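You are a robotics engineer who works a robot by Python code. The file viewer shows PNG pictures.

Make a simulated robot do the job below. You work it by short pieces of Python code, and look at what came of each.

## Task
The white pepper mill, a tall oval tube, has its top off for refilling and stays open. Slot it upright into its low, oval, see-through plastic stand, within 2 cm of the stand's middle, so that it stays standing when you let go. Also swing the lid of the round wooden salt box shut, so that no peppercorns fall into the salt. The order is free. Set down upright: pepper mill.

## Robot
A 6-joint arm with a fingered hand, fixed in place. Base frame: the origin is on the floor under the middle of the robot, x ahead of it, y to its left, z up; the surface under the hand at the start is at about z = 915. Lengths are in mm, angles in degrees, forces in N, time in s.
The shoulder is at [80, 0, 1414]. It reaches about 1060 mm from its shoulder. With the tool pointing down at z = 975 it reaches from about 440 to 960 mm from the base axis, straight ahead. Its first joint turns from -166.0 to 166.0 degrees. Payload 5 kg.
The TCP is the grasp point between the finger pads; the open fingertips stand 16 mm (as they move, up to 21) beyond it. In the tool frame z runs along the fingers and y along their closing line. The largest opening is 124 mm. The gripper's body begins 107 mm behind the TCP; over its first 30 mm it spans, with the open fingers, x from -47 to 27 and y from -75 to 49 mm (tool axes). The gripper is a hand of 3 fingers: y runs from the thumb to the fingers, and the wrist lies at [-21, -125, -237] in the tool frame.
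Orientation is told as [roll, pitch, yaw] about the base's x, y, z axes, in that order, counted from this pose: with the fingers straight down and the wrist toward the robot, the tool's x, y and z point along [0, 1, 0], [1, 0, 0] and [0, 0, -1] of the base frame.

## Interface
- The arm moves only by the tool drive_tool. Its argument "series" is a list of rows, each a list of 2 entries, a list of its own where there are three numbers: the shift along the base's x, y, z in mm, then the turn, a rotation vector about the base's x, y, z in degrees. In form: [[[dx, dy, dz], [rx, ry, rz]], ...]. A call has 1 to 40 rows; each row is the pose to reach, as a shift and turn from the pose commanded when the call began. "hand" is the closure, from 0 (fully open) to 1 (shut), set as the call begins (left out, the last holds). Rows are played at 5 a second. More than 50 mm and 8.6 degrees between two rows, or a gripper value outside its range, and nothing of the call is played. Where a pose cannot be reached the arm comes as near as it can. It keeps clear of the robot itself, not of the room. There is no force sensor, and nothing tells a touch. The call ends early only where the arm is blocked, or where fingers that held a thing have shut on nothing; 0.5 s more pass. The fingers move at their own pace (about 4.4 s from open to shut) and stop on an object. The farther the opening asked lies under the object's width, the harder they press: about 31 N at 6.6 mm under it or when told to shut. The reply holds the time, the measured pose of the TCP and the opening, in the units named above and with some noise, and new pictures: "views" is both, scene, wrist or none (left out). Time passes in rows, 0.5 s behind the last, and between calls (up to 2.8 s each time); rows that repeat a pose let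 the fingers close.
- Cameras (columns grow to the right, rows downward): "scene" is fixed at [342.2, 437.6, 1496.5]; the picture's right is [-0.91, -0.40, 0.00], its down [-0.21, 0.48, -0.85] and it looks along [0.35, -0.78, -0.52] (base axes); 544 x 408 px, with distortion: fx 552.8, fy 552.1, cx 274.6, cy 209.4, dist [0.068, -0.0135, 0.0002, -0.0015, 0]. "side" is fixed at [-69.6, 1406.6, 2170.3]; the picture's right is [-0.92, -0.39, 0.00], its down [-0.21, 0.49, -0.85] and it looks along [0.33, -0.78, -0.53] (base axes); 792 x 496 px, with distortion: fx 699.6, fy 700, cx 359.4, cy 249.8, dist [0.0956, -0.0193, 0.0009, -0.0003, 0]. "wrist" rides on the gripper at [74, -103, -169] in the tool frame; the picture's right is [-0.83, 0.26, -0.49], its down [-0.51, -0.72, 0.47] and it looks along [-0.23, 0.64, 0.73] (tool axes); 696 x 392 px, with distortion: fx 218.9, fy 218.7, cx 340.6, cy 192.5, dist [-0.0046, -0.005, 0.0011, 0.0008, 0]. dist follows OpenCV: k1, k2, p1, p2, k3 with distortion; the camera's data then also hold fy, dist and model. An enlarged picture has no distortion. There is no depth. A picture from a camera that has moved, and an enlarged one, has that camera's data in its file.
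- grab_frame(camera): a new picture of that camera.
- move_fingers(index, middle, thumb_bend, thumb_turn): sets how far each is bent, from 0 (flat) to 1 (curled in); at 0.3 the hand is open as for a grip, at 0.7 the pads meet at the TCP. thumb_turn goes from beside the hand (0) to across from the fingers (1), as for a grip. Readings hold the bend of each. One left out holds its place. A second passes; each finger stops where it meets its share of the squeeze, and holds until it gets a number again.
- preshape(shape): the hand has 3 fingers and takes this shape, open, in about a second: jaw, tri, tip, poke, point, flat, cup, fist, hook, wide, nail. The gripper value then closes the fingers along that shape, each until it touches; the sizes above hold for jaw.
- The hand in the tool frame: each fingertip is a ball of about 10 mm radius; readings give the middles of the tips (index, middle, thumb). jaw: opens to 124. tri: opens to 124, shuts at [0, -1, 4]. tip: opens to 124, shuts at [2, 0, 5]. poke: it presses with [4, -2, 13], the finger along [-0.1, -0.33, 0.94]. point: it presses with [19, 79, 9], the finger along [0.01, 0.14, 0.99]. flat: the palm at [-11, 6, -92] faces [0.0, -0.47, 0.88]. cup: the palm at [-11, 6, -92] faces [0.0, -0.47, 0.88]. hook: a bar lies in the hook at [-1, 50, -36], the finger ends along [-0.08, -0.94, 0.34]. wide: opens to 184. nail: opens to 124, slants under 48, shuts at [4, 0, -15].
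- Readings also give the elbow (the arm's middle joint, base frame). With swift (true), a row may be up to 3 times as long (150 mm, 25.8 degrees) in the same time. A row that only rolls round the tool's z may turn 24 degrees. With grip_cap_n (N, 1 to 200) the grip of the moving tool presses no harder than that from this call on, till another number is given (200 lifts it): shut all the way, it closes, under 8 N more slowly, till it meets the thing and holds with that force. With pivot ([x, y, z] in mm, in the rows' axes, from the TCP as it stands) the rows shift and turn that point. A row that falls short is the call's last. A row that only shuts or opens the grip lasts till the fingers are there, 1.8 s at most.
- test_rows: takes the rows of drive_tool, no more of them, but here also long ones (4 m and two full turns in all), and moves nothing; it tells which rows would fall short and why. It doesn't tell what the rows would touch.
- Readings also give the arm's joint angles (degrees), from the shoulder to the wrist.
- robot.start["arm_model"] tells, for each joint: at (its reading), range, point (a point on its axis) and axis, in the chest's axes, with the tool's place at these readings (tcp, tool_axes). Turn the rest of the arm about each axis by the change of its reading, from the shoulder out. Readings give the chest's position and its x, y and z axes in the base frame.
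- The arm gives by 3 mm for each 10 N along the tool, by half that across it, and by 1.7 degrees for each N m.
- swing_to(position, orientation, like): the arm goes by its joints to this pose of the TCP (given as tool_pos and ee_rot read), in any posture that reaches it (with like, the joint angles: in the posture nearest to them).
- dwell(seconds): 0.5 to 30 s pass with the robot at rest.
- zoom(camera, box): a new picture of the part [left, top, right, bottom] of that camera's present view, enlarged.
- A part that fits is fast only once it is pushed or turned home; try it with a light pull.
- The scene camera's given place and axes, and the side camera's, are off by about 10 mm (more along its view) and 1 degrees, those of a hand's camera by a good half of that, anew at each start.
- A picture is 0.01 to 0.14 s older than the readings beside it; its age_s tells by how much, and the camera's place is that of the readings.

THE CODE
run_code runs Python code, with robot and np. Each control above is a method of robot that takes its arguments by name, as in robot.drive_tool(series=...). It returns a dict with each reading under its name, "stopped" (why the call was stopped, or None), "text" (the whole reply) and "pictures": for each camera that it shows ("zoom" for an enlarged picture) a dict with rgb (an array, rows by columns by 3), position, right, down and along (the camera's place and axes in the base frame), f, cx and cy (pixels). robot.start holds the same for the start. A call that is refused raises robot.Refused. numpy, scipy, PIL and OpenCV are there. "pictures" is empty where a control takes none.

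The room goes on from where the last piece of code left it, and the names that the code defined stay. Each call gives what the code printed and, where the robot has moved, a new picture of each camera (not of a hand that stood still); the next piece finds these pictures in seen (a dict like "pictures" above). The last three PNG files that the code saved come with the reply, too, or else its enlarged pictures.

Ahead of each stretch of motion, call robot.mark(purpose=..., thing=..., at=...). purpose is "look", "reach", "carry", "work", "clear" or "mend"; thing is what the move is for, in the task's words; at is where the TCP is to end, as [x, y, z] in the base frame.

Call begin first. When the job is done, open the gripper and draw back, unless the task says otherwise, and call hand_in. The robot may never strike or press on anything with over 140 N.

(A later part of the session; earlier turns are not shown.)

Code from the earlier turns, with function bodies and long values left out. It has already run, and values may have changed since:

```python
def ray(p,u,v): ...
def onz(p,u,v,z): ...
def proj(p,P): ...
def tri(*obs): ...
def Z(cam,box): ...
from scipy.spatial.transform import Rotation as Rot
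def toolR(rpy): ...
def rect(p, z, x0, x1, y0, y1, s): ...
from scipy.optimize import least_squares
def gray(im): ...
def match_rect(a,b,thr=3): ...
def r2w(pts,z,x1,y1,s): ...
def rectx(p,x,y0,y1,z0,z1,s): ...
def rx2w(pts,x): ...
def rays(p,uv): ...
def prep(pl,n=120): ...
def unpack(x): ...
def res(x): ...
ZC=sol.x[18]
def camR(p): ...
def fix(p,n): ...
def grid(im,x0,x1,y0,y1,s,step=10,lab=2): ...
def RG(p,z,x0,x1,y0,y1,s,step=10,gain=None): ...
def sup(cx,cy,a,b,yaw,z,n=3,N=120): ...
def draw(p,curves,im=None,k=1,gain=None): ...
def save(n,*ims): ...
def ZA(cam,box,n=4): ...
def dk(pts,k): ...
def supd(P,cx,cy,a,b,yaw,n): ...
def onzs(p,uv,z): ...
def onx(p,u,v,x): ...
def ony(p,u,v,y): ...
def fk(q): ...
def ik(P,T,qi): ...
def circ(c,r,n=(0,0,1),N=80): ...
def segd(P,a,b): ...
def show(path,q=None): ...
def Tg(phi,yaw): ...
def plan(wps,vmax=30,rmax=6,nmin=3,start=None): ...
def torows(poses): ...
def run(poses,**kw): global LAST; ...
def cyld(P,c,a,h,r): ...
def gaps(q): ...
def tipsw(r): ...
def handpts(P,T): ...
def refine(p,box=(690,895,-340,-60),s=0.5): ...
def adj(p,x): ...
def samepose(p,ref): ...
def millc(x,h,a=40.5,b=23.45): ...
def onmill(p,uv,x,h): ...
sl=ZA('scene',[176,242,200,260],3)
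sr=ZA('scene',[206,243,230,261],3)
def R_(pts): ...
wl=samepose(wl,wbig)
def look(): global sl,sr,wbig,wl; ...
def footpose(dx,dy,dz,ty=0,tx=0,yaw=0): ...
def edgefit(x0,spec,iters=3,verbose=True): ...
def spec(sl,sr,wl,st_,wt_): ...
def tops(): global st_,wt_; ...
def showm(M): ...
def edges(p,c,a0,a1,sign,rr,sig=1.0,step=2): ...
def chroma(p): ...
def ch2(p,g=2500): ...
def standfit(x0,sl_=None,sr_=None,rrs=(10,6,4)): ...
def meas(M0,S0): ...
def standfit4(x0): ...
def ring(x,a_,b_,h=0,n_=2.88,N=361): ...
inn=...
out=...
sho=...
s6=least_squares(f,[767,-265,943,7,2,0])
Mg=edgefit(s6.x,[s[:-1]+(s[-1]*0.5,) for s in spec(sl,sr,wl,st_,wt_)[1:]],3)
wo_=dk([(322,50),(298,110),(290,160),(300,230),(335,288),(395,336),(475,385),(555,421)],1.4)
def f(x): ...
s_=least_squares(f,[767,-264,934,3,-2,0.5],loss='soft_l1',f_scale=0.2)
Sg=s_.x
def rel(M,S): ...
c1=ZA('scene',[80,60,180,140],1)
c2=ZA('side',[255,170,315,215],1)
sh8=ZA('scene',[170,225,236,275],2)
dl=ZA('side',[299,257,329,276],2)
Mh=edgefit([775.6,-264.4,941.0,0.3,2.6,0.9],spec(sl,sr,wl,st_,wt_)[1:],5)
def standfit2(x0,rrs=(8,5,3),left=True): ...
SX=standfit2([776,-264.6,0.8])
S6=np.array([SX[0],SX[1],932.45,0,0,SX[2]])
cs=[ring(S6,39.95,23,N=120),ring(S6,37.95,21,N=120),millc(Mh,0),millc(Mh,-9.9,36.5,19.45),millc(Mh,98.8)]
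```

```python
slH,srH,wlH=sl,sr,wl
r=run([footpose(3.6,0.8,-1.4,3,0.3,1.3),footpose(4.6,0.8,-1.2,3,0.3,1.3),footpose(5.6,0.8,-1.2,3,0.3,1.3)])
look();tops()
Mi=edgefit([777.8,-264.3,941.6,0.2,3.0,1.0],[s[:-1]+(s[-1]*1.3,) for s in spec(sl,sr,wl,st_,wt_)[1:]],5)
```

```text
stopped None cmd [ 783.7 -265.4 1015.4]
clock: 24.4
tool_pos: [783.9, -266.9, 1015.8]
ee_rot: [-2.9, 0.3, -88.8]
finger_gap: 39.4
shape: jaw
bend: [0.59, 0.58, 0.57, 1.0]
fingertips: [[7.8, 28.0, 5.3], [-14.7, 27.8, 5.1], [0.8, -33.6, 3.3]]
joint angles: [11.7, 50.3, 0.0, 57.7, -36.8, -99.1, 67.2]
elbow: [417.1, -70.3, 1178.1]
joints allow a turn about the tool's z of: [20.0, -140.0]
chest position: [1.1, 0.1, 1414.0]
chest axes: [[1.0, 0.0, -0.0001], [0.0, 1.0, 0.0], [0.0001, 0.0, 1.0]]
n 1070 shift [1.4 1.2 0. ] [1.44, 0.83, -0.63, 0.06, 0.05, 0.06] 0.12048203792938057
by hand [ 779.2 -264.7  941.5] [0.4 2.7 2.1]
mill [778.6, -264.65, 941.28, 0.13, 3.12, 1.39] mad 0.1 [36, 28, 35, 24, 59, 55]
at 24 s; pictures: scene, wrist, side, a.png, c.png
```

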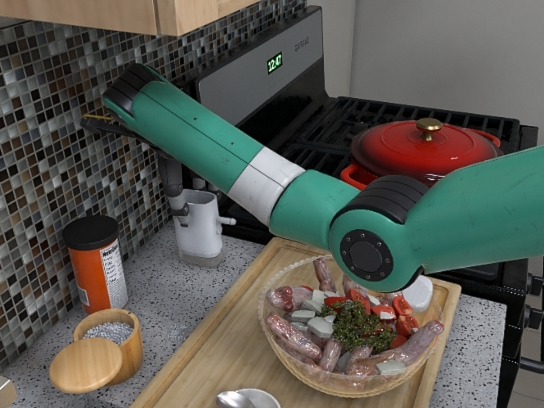

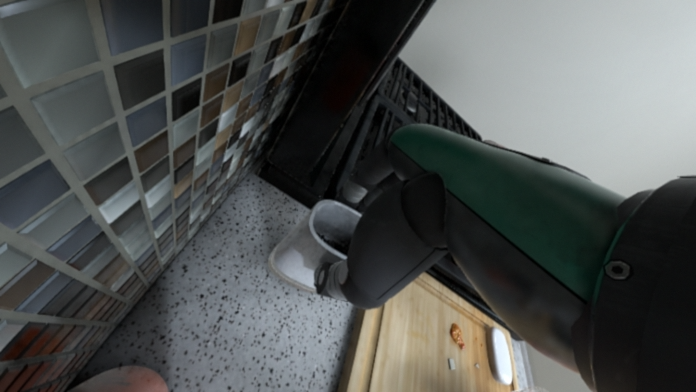

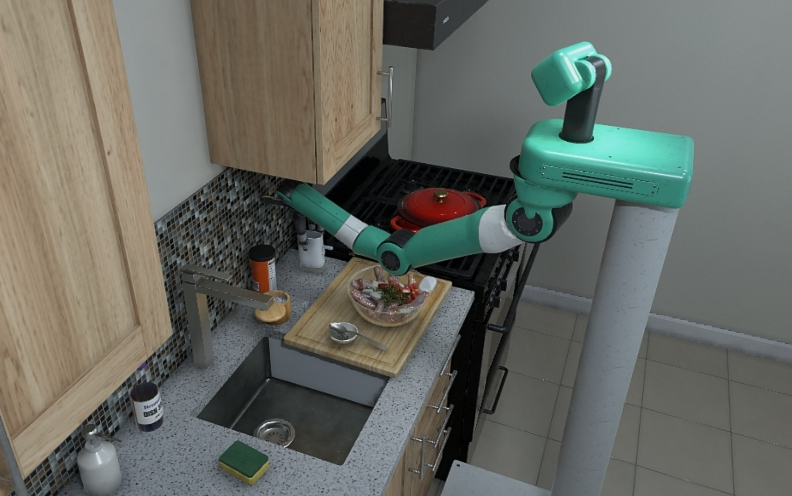

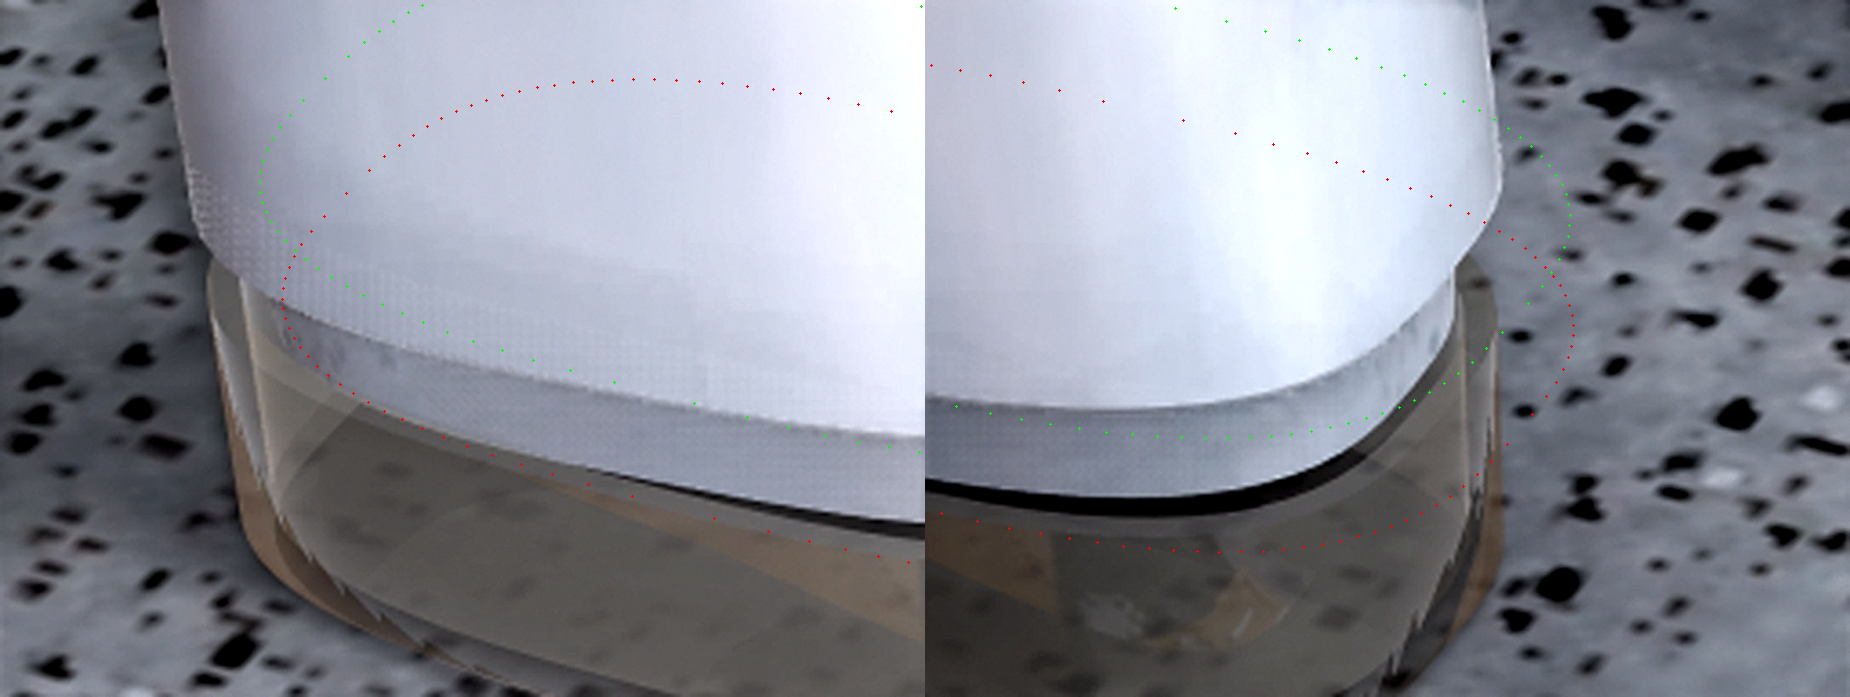

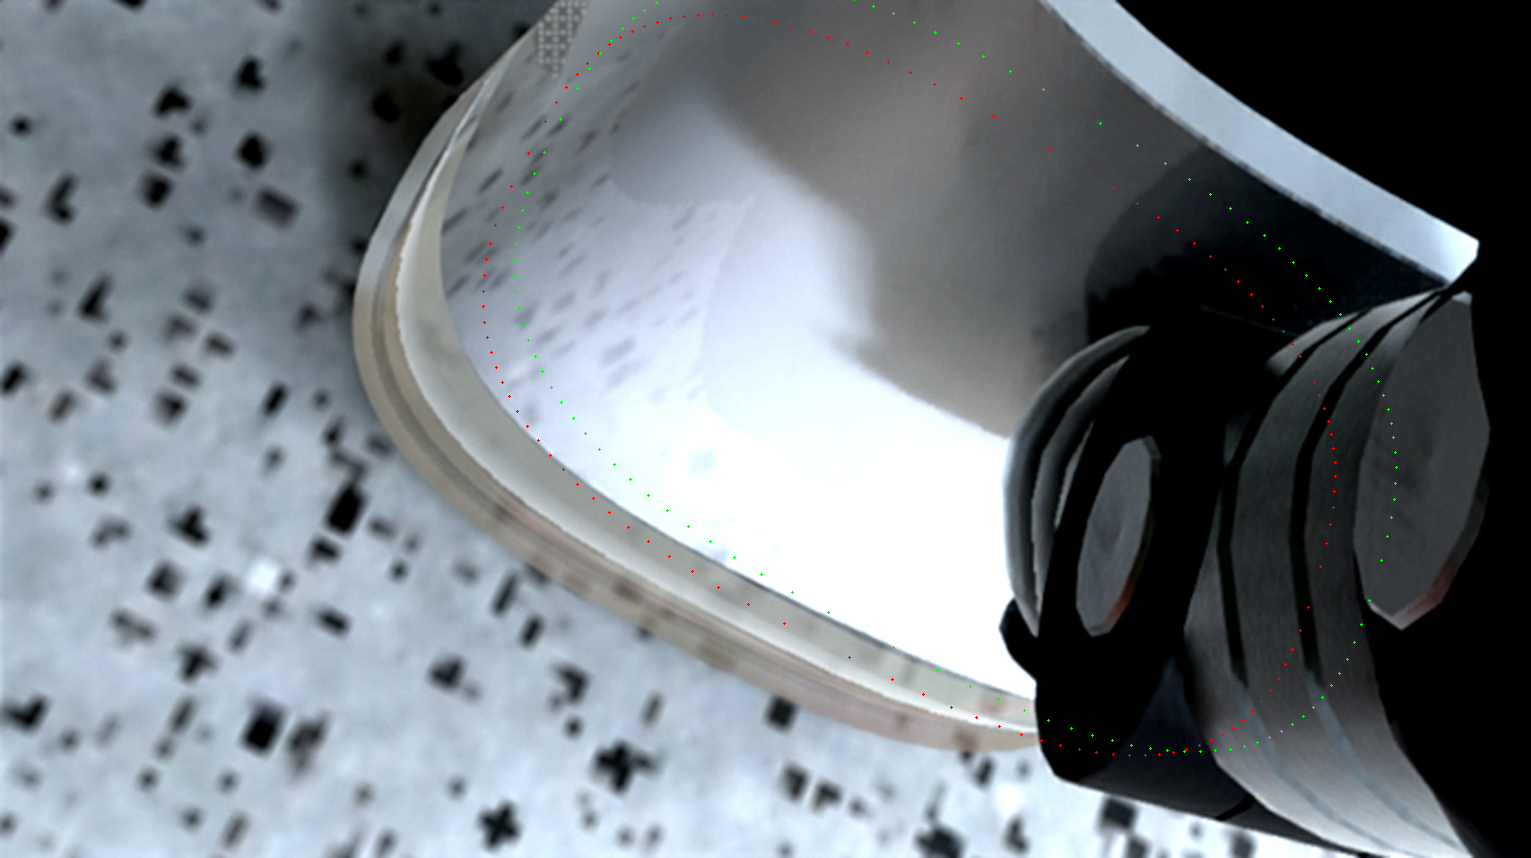

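```python
SX=standfit([778.8,-264.4,1.8],rrs=(6,4,3));rel(Mi,np.array([SX[0],SX[1],932.45,0,0,SX[2]]))
slI,srI,wlI=sl,sr,wl
r=run([footpose(5.8,0.9,-1.9,2.1,0.2,1.4),footpose(6.1,0.9,-2.6,1.2,0.2,1.4),footpose(6.3,0.9,-3.3,0.5,0.2,1.4),footpose(6.3,0.9,-4.2,0,0.2,1.4)])
look();tops()
Mj=edgefit([778.6,-264.5,940,0.1,1.0,1.4],[s[:-1]+(s[-1]*1.5,) for s in spec(sl,sr,wl,st_,wt_)[2:]],5)
```

```text
stand [778.9, -264.55, 0.46] 0.02 [21, 42]
foot in stand frame [-0.8 -0.1 -1.1] -3.0416229026893684 0.9350252410854408 [0.1 3.1 0.9] world [ 778.1 -264.6  931.4]
stopped None cmd [ 780.  -265.2 1012.6]
clock: 25.3
tool_pos: [780.1, -266.1, 1014.6]
ee_rot: [-0.1, -0.1, -88.6]
finger_gap: 39.5
shape: jaw
bend: [0.59, 0.58, 0.57, 1.0]
fingertips: [[7.8, 28.0, 5.3], [-14.7, 27.8, 5.1], [0.8, -33.6, 3.3]]
joint angles: [11.7, 47.4, 0.0, 62.8, -36.5, -98.6, 67.4]
elbow: [404.8, -68.9, 1161.6]
joints allow a turn about the tool's z of: [30.0, -150.0]
chest position: [0.7, 0.1, 1414.0]
chest axes: [[1.0, 0.0, 0.0002], [0.0, 1.0, 0.0], [-0.0002, 0.0, 1.0]]
n 1071 shift [0.8 1.1 0. ] [1.16, 0.64, -1.17, 0.05, 0.11, -0.0] 0.12141105941420469
by hand [ 779.5 -264.3  941.2] [ 0.  -0.1  2.2]
mill [777.5, -264.55, 941.44, -0.5, 1.61, 1.52] mad 0.09 [28, 37, 29, 62, 55]
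at 25 s; pictures: scene, wrist, side, a.png, c.png
```

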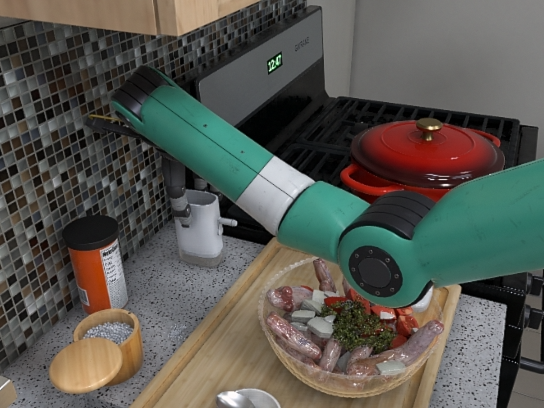

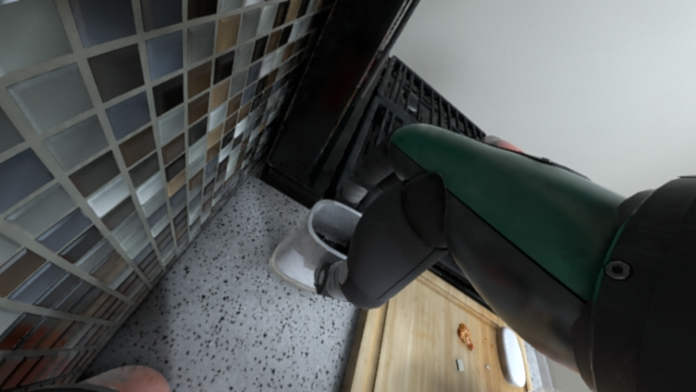

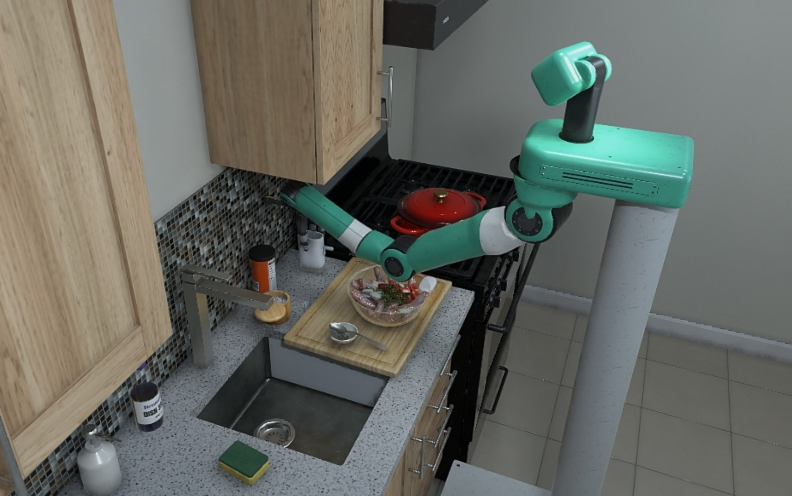

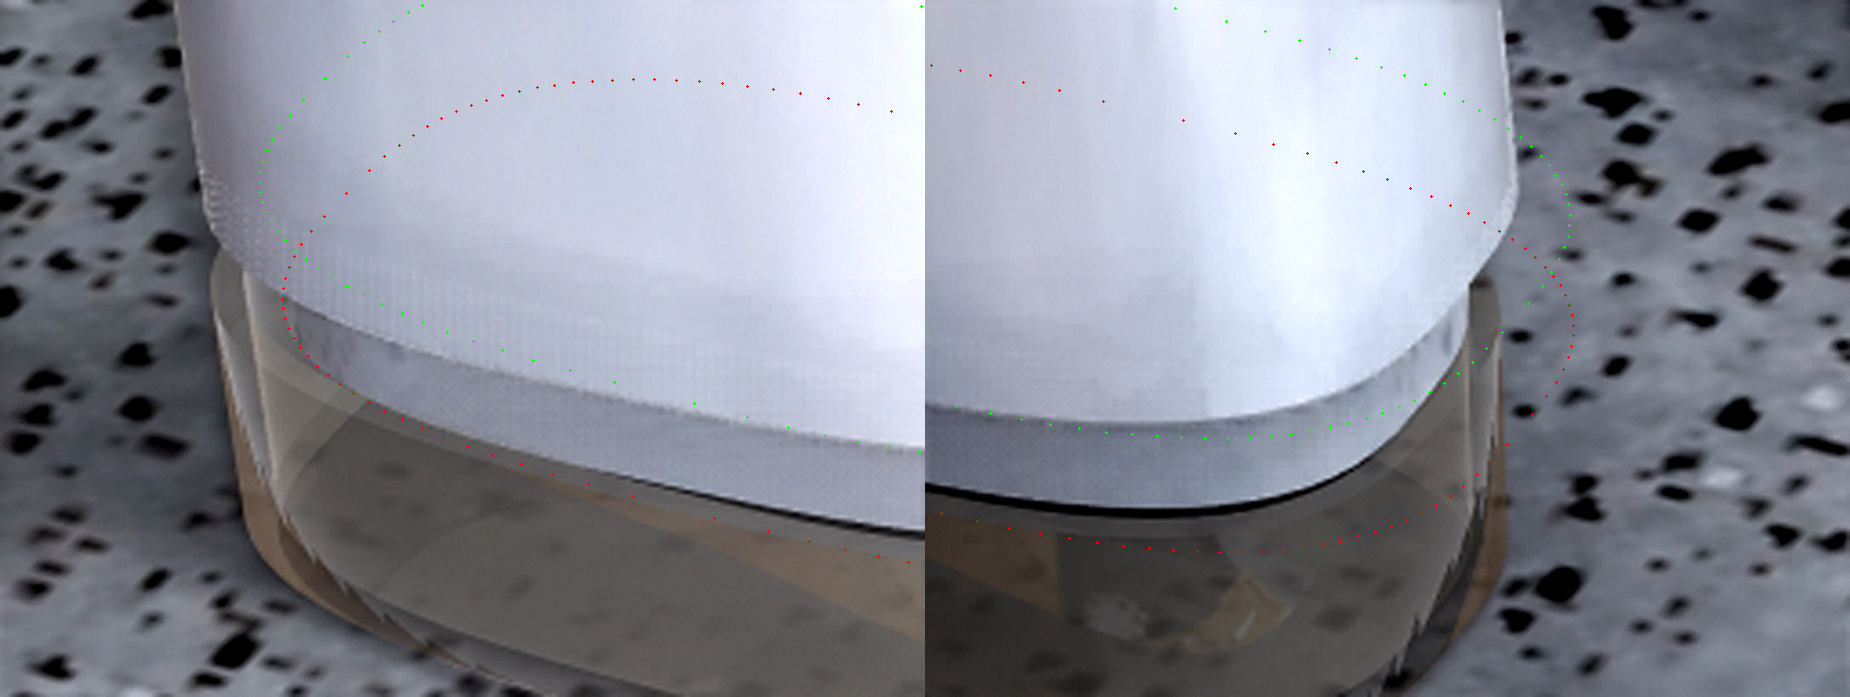

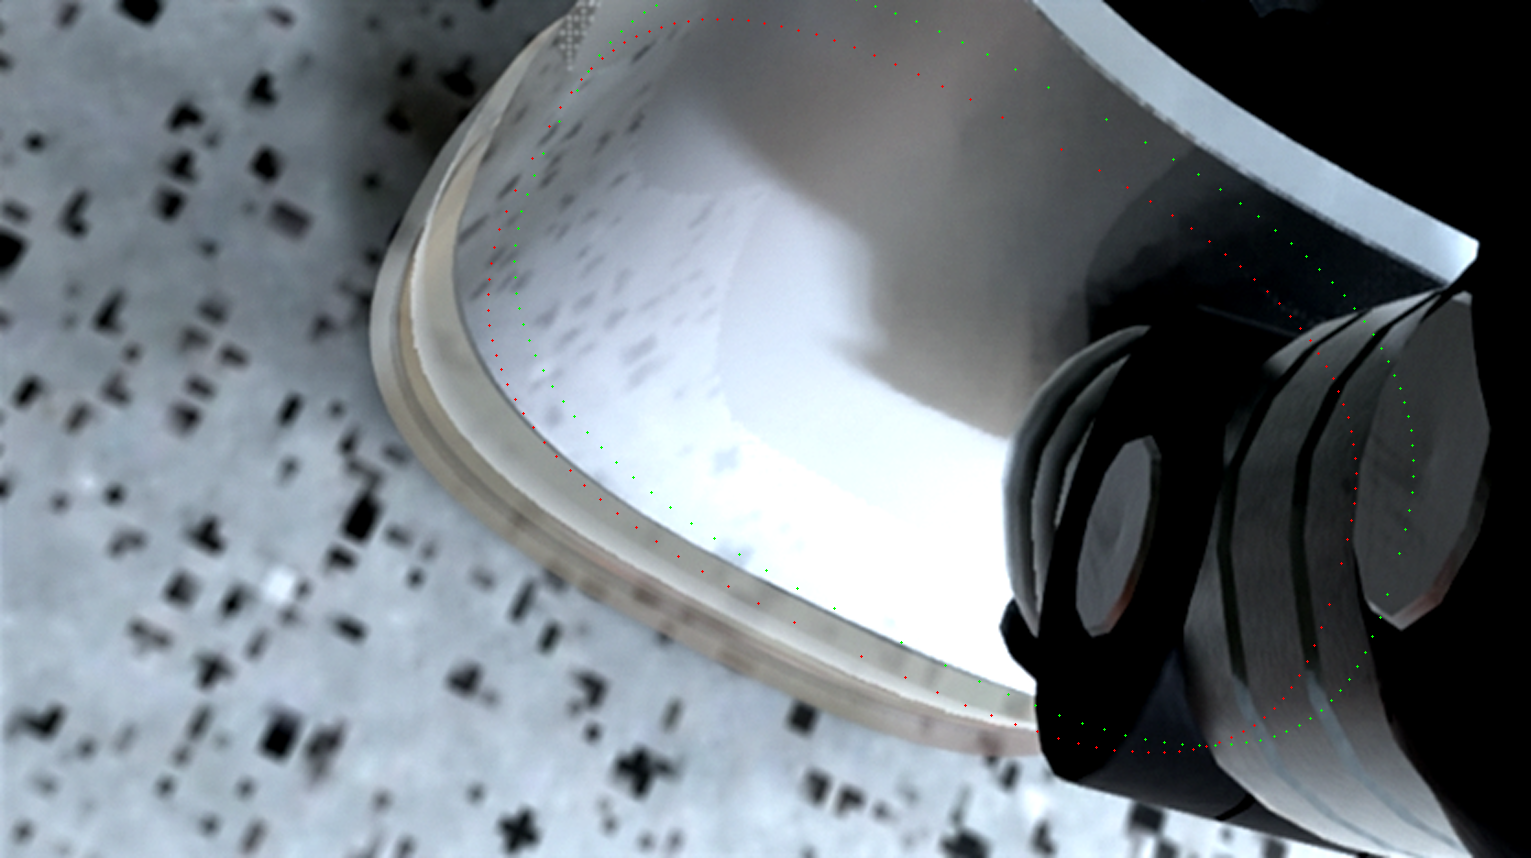

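```python
r=run([footpose(6.0,0.8,-1.0,0.3,0.5,1.2),footpose(5.8,0.9,1.3,0,2,0.8),footpose(6.0,1.0,1.6,-0.2,4,0.6),footpose(6.2,0.9,0.6,-0.2,4,0.6)],hand=1.0,grip_cap_n=40)
Mk,SX=meas([778.6,-265.1,943.3,3.8,0.1,0.5],[778.7,-264.55,0.5])
```

```text
stopped None cmd [ 779.6 -270.8 1017.1]
clock: 26.4
tool_pos: [779.2, -270.8, 1017.1]
ee_rot: [0.1, 4.0, -89.4]
finger_gap: 36.3
shape: jaw
bend: [0.58, 0.58, 0.57, 1.0]
fingertips: [[9.6, 27.8, 4.4], [-14.7, 27.8, 5.1], [-0.3, -32.5, 2.8]]
joint angles: [13.5, 48.7, 0.0, 62.1, -32.4, -99.9, 67.0]
elbow: [408.7, -79.3, 1170.0]
joints allow a turn about the tool's z of: [30.0, -140.0]
chest position: [1.0, -0.0, 1414.0]
chest axes: [[1.0, 0.0, -0.0001], [0.0, 1.0, 0.0001], [0.0001, -0.0001, 1.0]]
n 1140 shift [-0.5 -0.1  0. ] [-0.05, -0.08, 0.02, 0.02, 0.09, 0.09] 0.12090240498793571
by hand [ 778.7 -264.4  943.7] [ 4.1 -0.3  1.4]
mill [776.49, -264.11, 943.44, 4.21, 1.23, 1.48] mad 0.1 [24, 36, 28, 37, 29, 59, 55]
stand [778.67, -263.75, 1.52] 0.03 [31, 42]
foot centre [776.27, -263.39, 933.57] z range 931.82 935.32 offset [-2.4, 0.36] -0.04
at 26 s; pictures: scene, wrist, side, a.png, c.png
```

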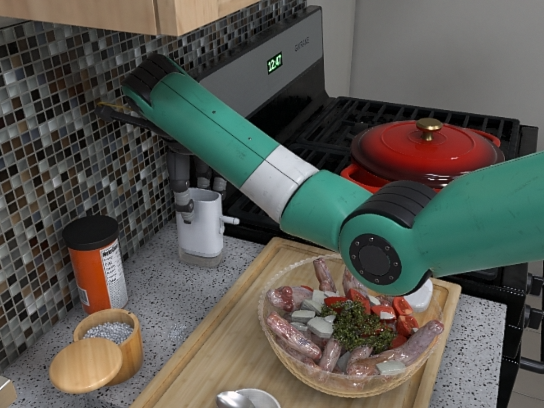

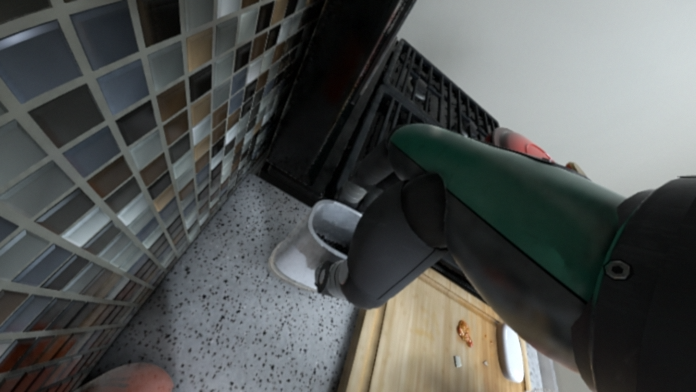

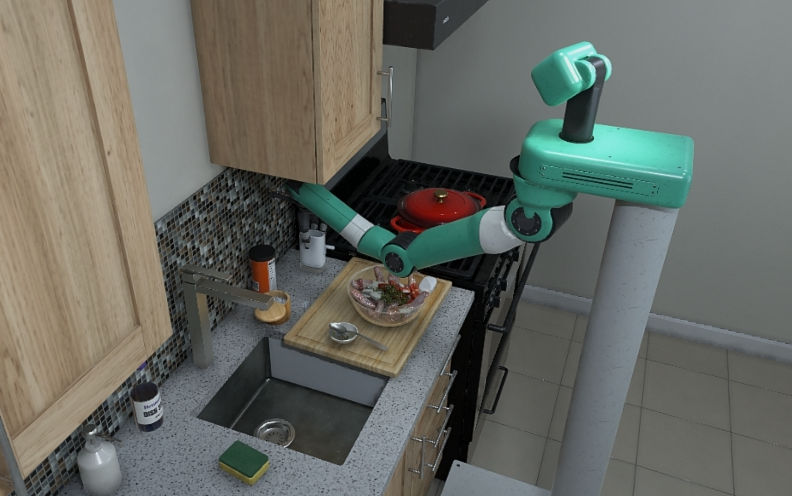

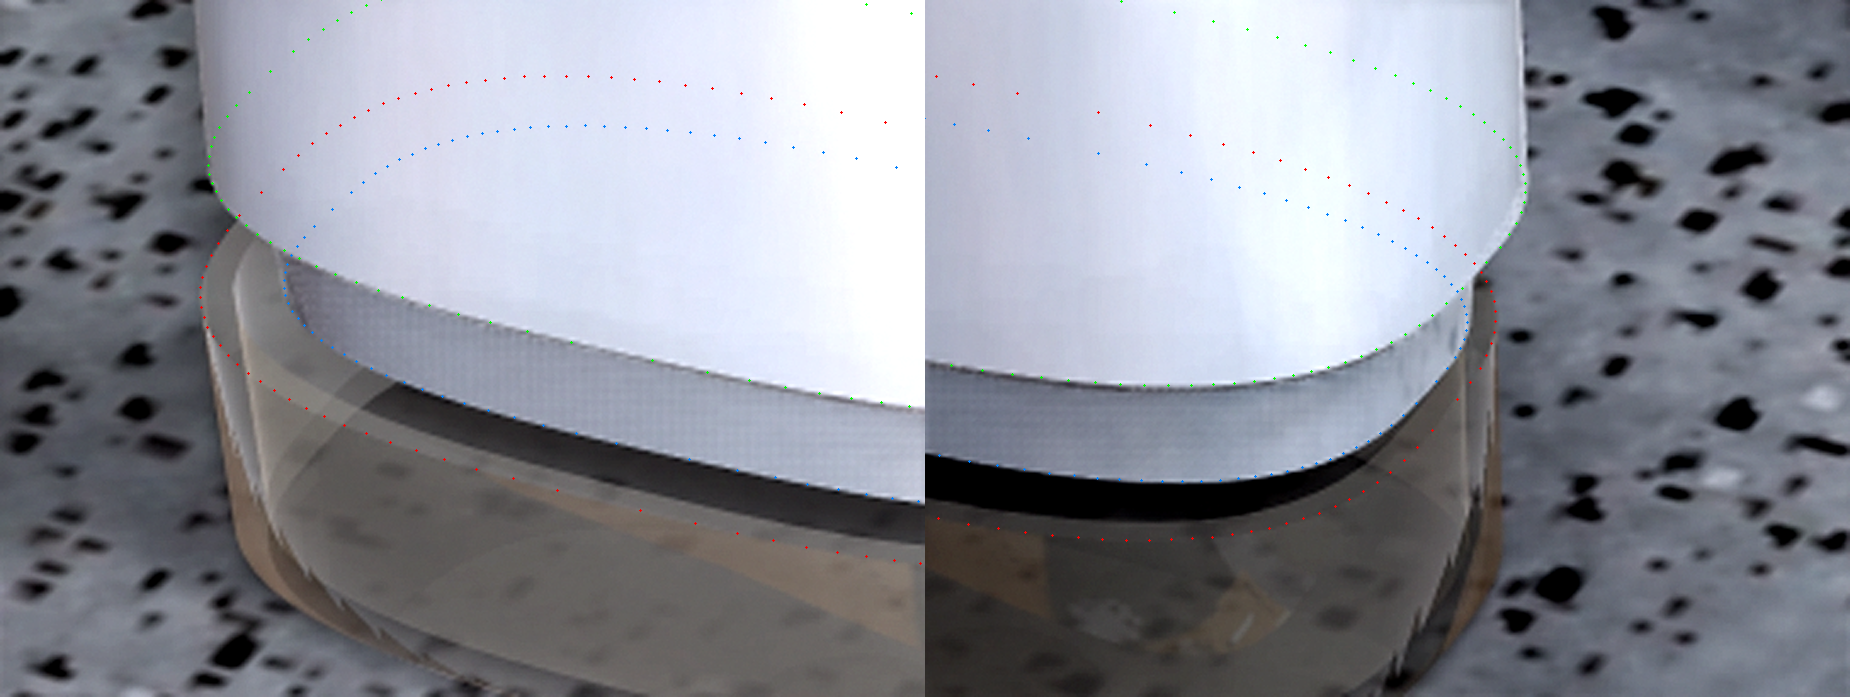

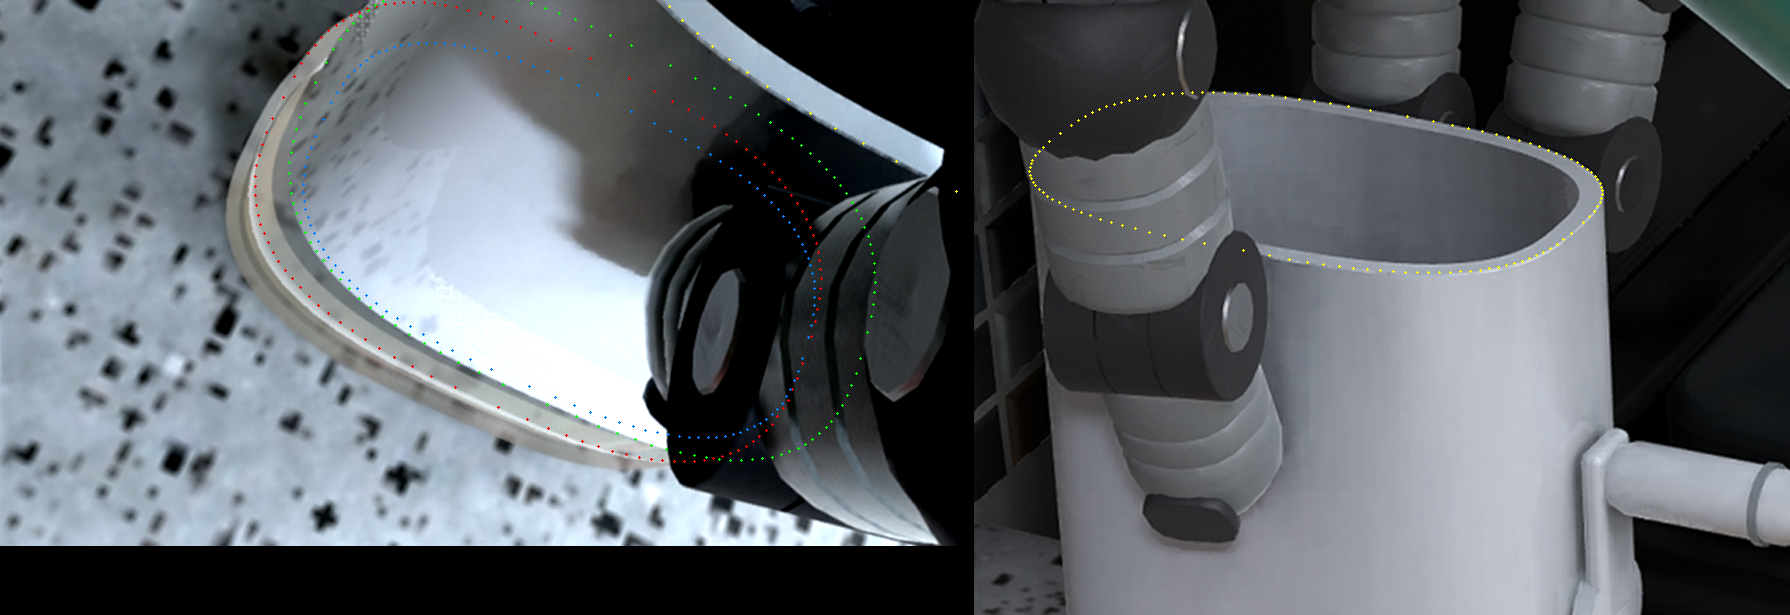

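```python
r=run([footpose(7.3,0.8,0.7,-0.8,4,0.6),footpose(8.4,0.7,0.5,-1.35,4,0.6)])
Ml,SX=meas([778.6,-264.4,943.3,4.2,0.1,1.5],SX)
```

```text
stopped None cmd [ 780.1 -271.1 1017. ]
clock: 27.1
tool_pos: [780.0, -270.6, 1016.1]
ee_rot: [1.2, 4.1, -89.7]
finger_gap: 36.3
shape: jaw
bend: [0.58, 0.58, 0.57, 1.0]
fingertips: [[9.6, 27.8, 4.4], [-14.7, 27.8, 5.1], [-0.3, -32.5, 2.8]]
joint angles: [13.6, 48.0, 0.0, 63.2, -32.1, -99.5, 67.7]
elbow: [405.5, -78.9, 1164.2]
joints allow a turn about the tool's z of: [30.0, -150.0]
chest position: [1.1, 0.1, 1414.0]
chest axes: [[1.0, 0.0, -0.0001], [0.0, 1.0, 0.0], [0.0001, 0.0, 1.0]]
n 1075 shift [-1.1  0.1  0. ] [-0.71, 0.39, -1.12, -0.08, 0.11, -0.01] 0.12489008724996804
by hand [ 780.6 -264.4  942.9] [ 4.1 -1.5  1.1]
mill [776.43, -262.83, 943.74, 4.56, 1.69, -0.3] mad 0.16 [28, 36, 27, 35, 13, 48, 50]
stand [778.63, -263.8, 1.47] 0.03 [31, 42]
foot centre [776.14, -262.04, 933.88] z range 931.8 935.96 offset [-2.49, 1.76] -1.77
at 27 s; pictures: scene, wrist, side, a.png, c.png
```

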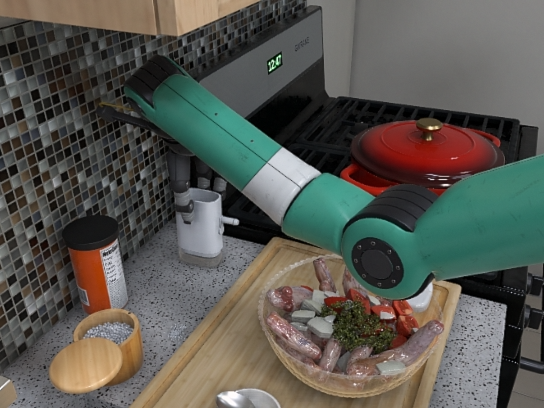

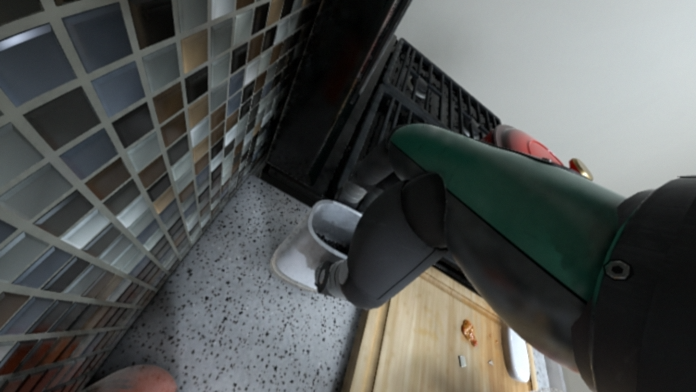

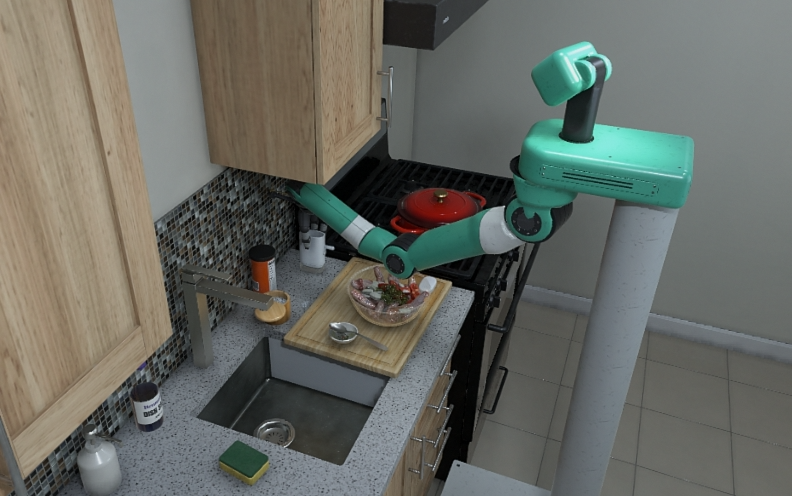

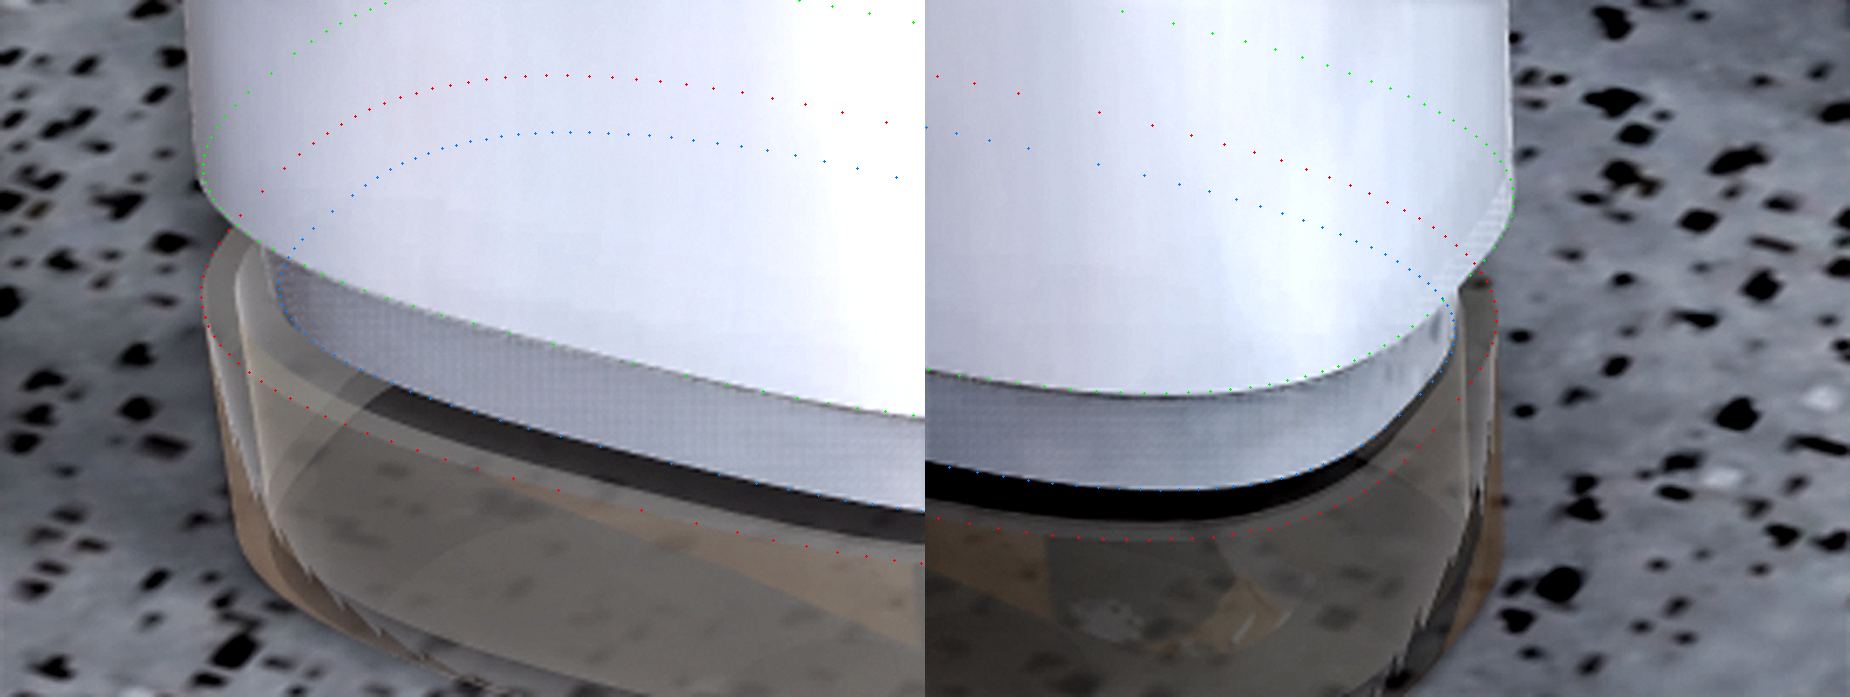

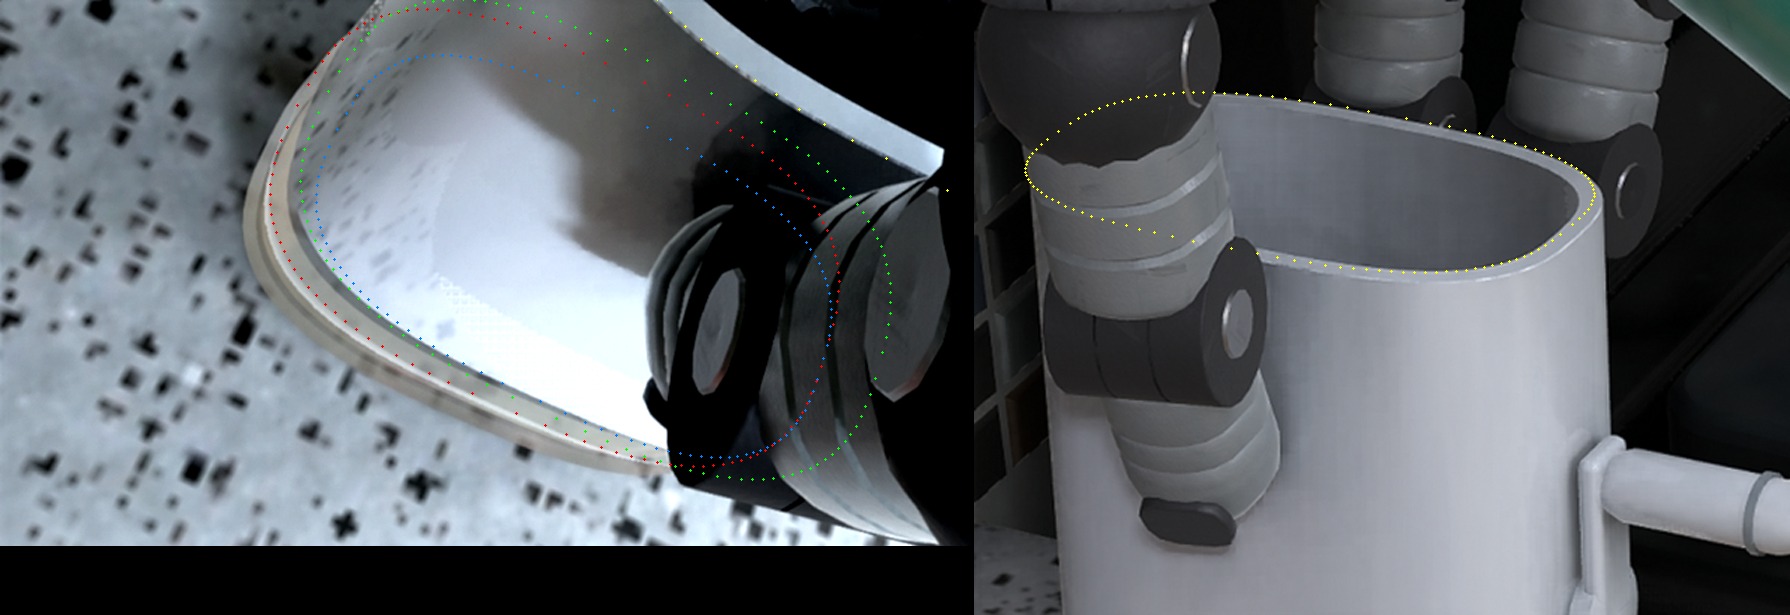

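```python
import io,contextlib,re
def multifit(M0,sp=None,n_=8):
    sp=spec(sl,sr,wl,st_,wt_) if sp is None else sp
    best=None;rg=np.random.default_rng(1)
    for i in range(n_):
        x=np.array(M0,float)+(0 if i==0 else rg.normal(size=6)*[0.6,0.4,0.5,0.25,0.4,0.3])
        b_=io.StringIO()
        try:
            with contextlib.redirect_stdout(b_): M=edgefit(x,sp,4)
        except Exception: continue
        t=b_.getvalue();mad=float(re.search(r'mad ([\d.]+)',t).group(1));cnt=sum(eval(t[t.rindex('['):]))
        sc_=mad-cnt*0.002
        if best is None or sc_<best[0]: best=(sc_,M,t)
    print(best[2].strip());return best[1]
def s6_(S): return np.array([S[0],S[1],932.45,0,0,S[2]])
def showall(M,S):
    cs=[ring(S,39.95,23,N=120),millc(M,0),millc(M,-9.9,36.5,19.45),millc(M,98.8)]
    save('a.png',draw(sl,cs,k=1.7,gain=2.2),draw(sr,cs,k=1.7,gain=2.2));save('c.png',draw(wl,cs,k=1.4,gain=2.2),draw(st_,cs,k=1.5));rel(M,S)
Ml=multifit([777.5,-264.0,942.8,4.1,0.7,1.2]);rel(Ml,s6_(SX))
```

```text
mill [777.68, -264.27, 942.76, 4.1, 0.59, 1.1] mad 0.08 [26, 35, 29, 35, 21, 58, 55]
foot in stand frame [-1.1  0.3  0.4] -1.0568487294407305 1.9344045598910498 [ 4.1  0.5 -0.4] world [ 777.6 -263.6  932.9]
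at 27 s; pictures: none, as the robot has not moved
```

```python
r=run([footpose(8.7,0.7,1.3,-1.35,4,0.9)])
look();tops();Mm=multifit([778.5,-264.3,943.4,4.1,0.1,1.4]);SX=standfit(SX,rrs=(6,4));showall(Mm,s6_(SX))
```

```text
stopped None cmd [ 780.5 -271.1 1017.8]
clock: 27.6
tool_pos: [779.9, -270.5, 1016.4]
ee_rot: [1.4, 4.0, -89.2]
finger_gap: 36.3
shape: jaw
bend: [0.58, 0.58, 0.57, 1.0]
fingertips: [[9.1, 27.9, 4.9], [-14.7, 27.8, 5.1], [-0.3, -32.5, 2.8]]
joint angles: [13.7, 47.9, 0.0, 63.5, -31.9, -99.4, 67.2]
elbow: [405.7, -77.3, 1163.2]
joints allow a turn about the tool's z of: [30.0, -140.0]
chest position: [1.0, 0.1, 1414.0]
chest axes: [[1.0, 0.0, -0.0001], [0.0, 1.0, 0.0], [0.0001, 0.0, 1.0]]
n 1080 shift [-0.1  0.3  0. ] [0.31, 0.22, -1.04, -0.03, 0.1, -0.07] 0.12684476959411803
by hand [ 780.8 -264.2  943.2] [ 4.2 -1.6  1.5]
mill [777.94, -263.98, 942.89, 4.37, 0.45, 1.18] mad 0.08 [26, 35, 29, 35, 16, 58, 55]
stand [778.69, -263.75, 1.48] 0.03 [31, 42]
foot in stand frame [-0.8  0.5  0.6] -0.976580286065996 2.1170262003729476 [ 4.4  0.4 -0.3] world [ 777.8 -263.2  933. ]
at 28 s; pictures: scene, wrist, side, a.png, c.png
```

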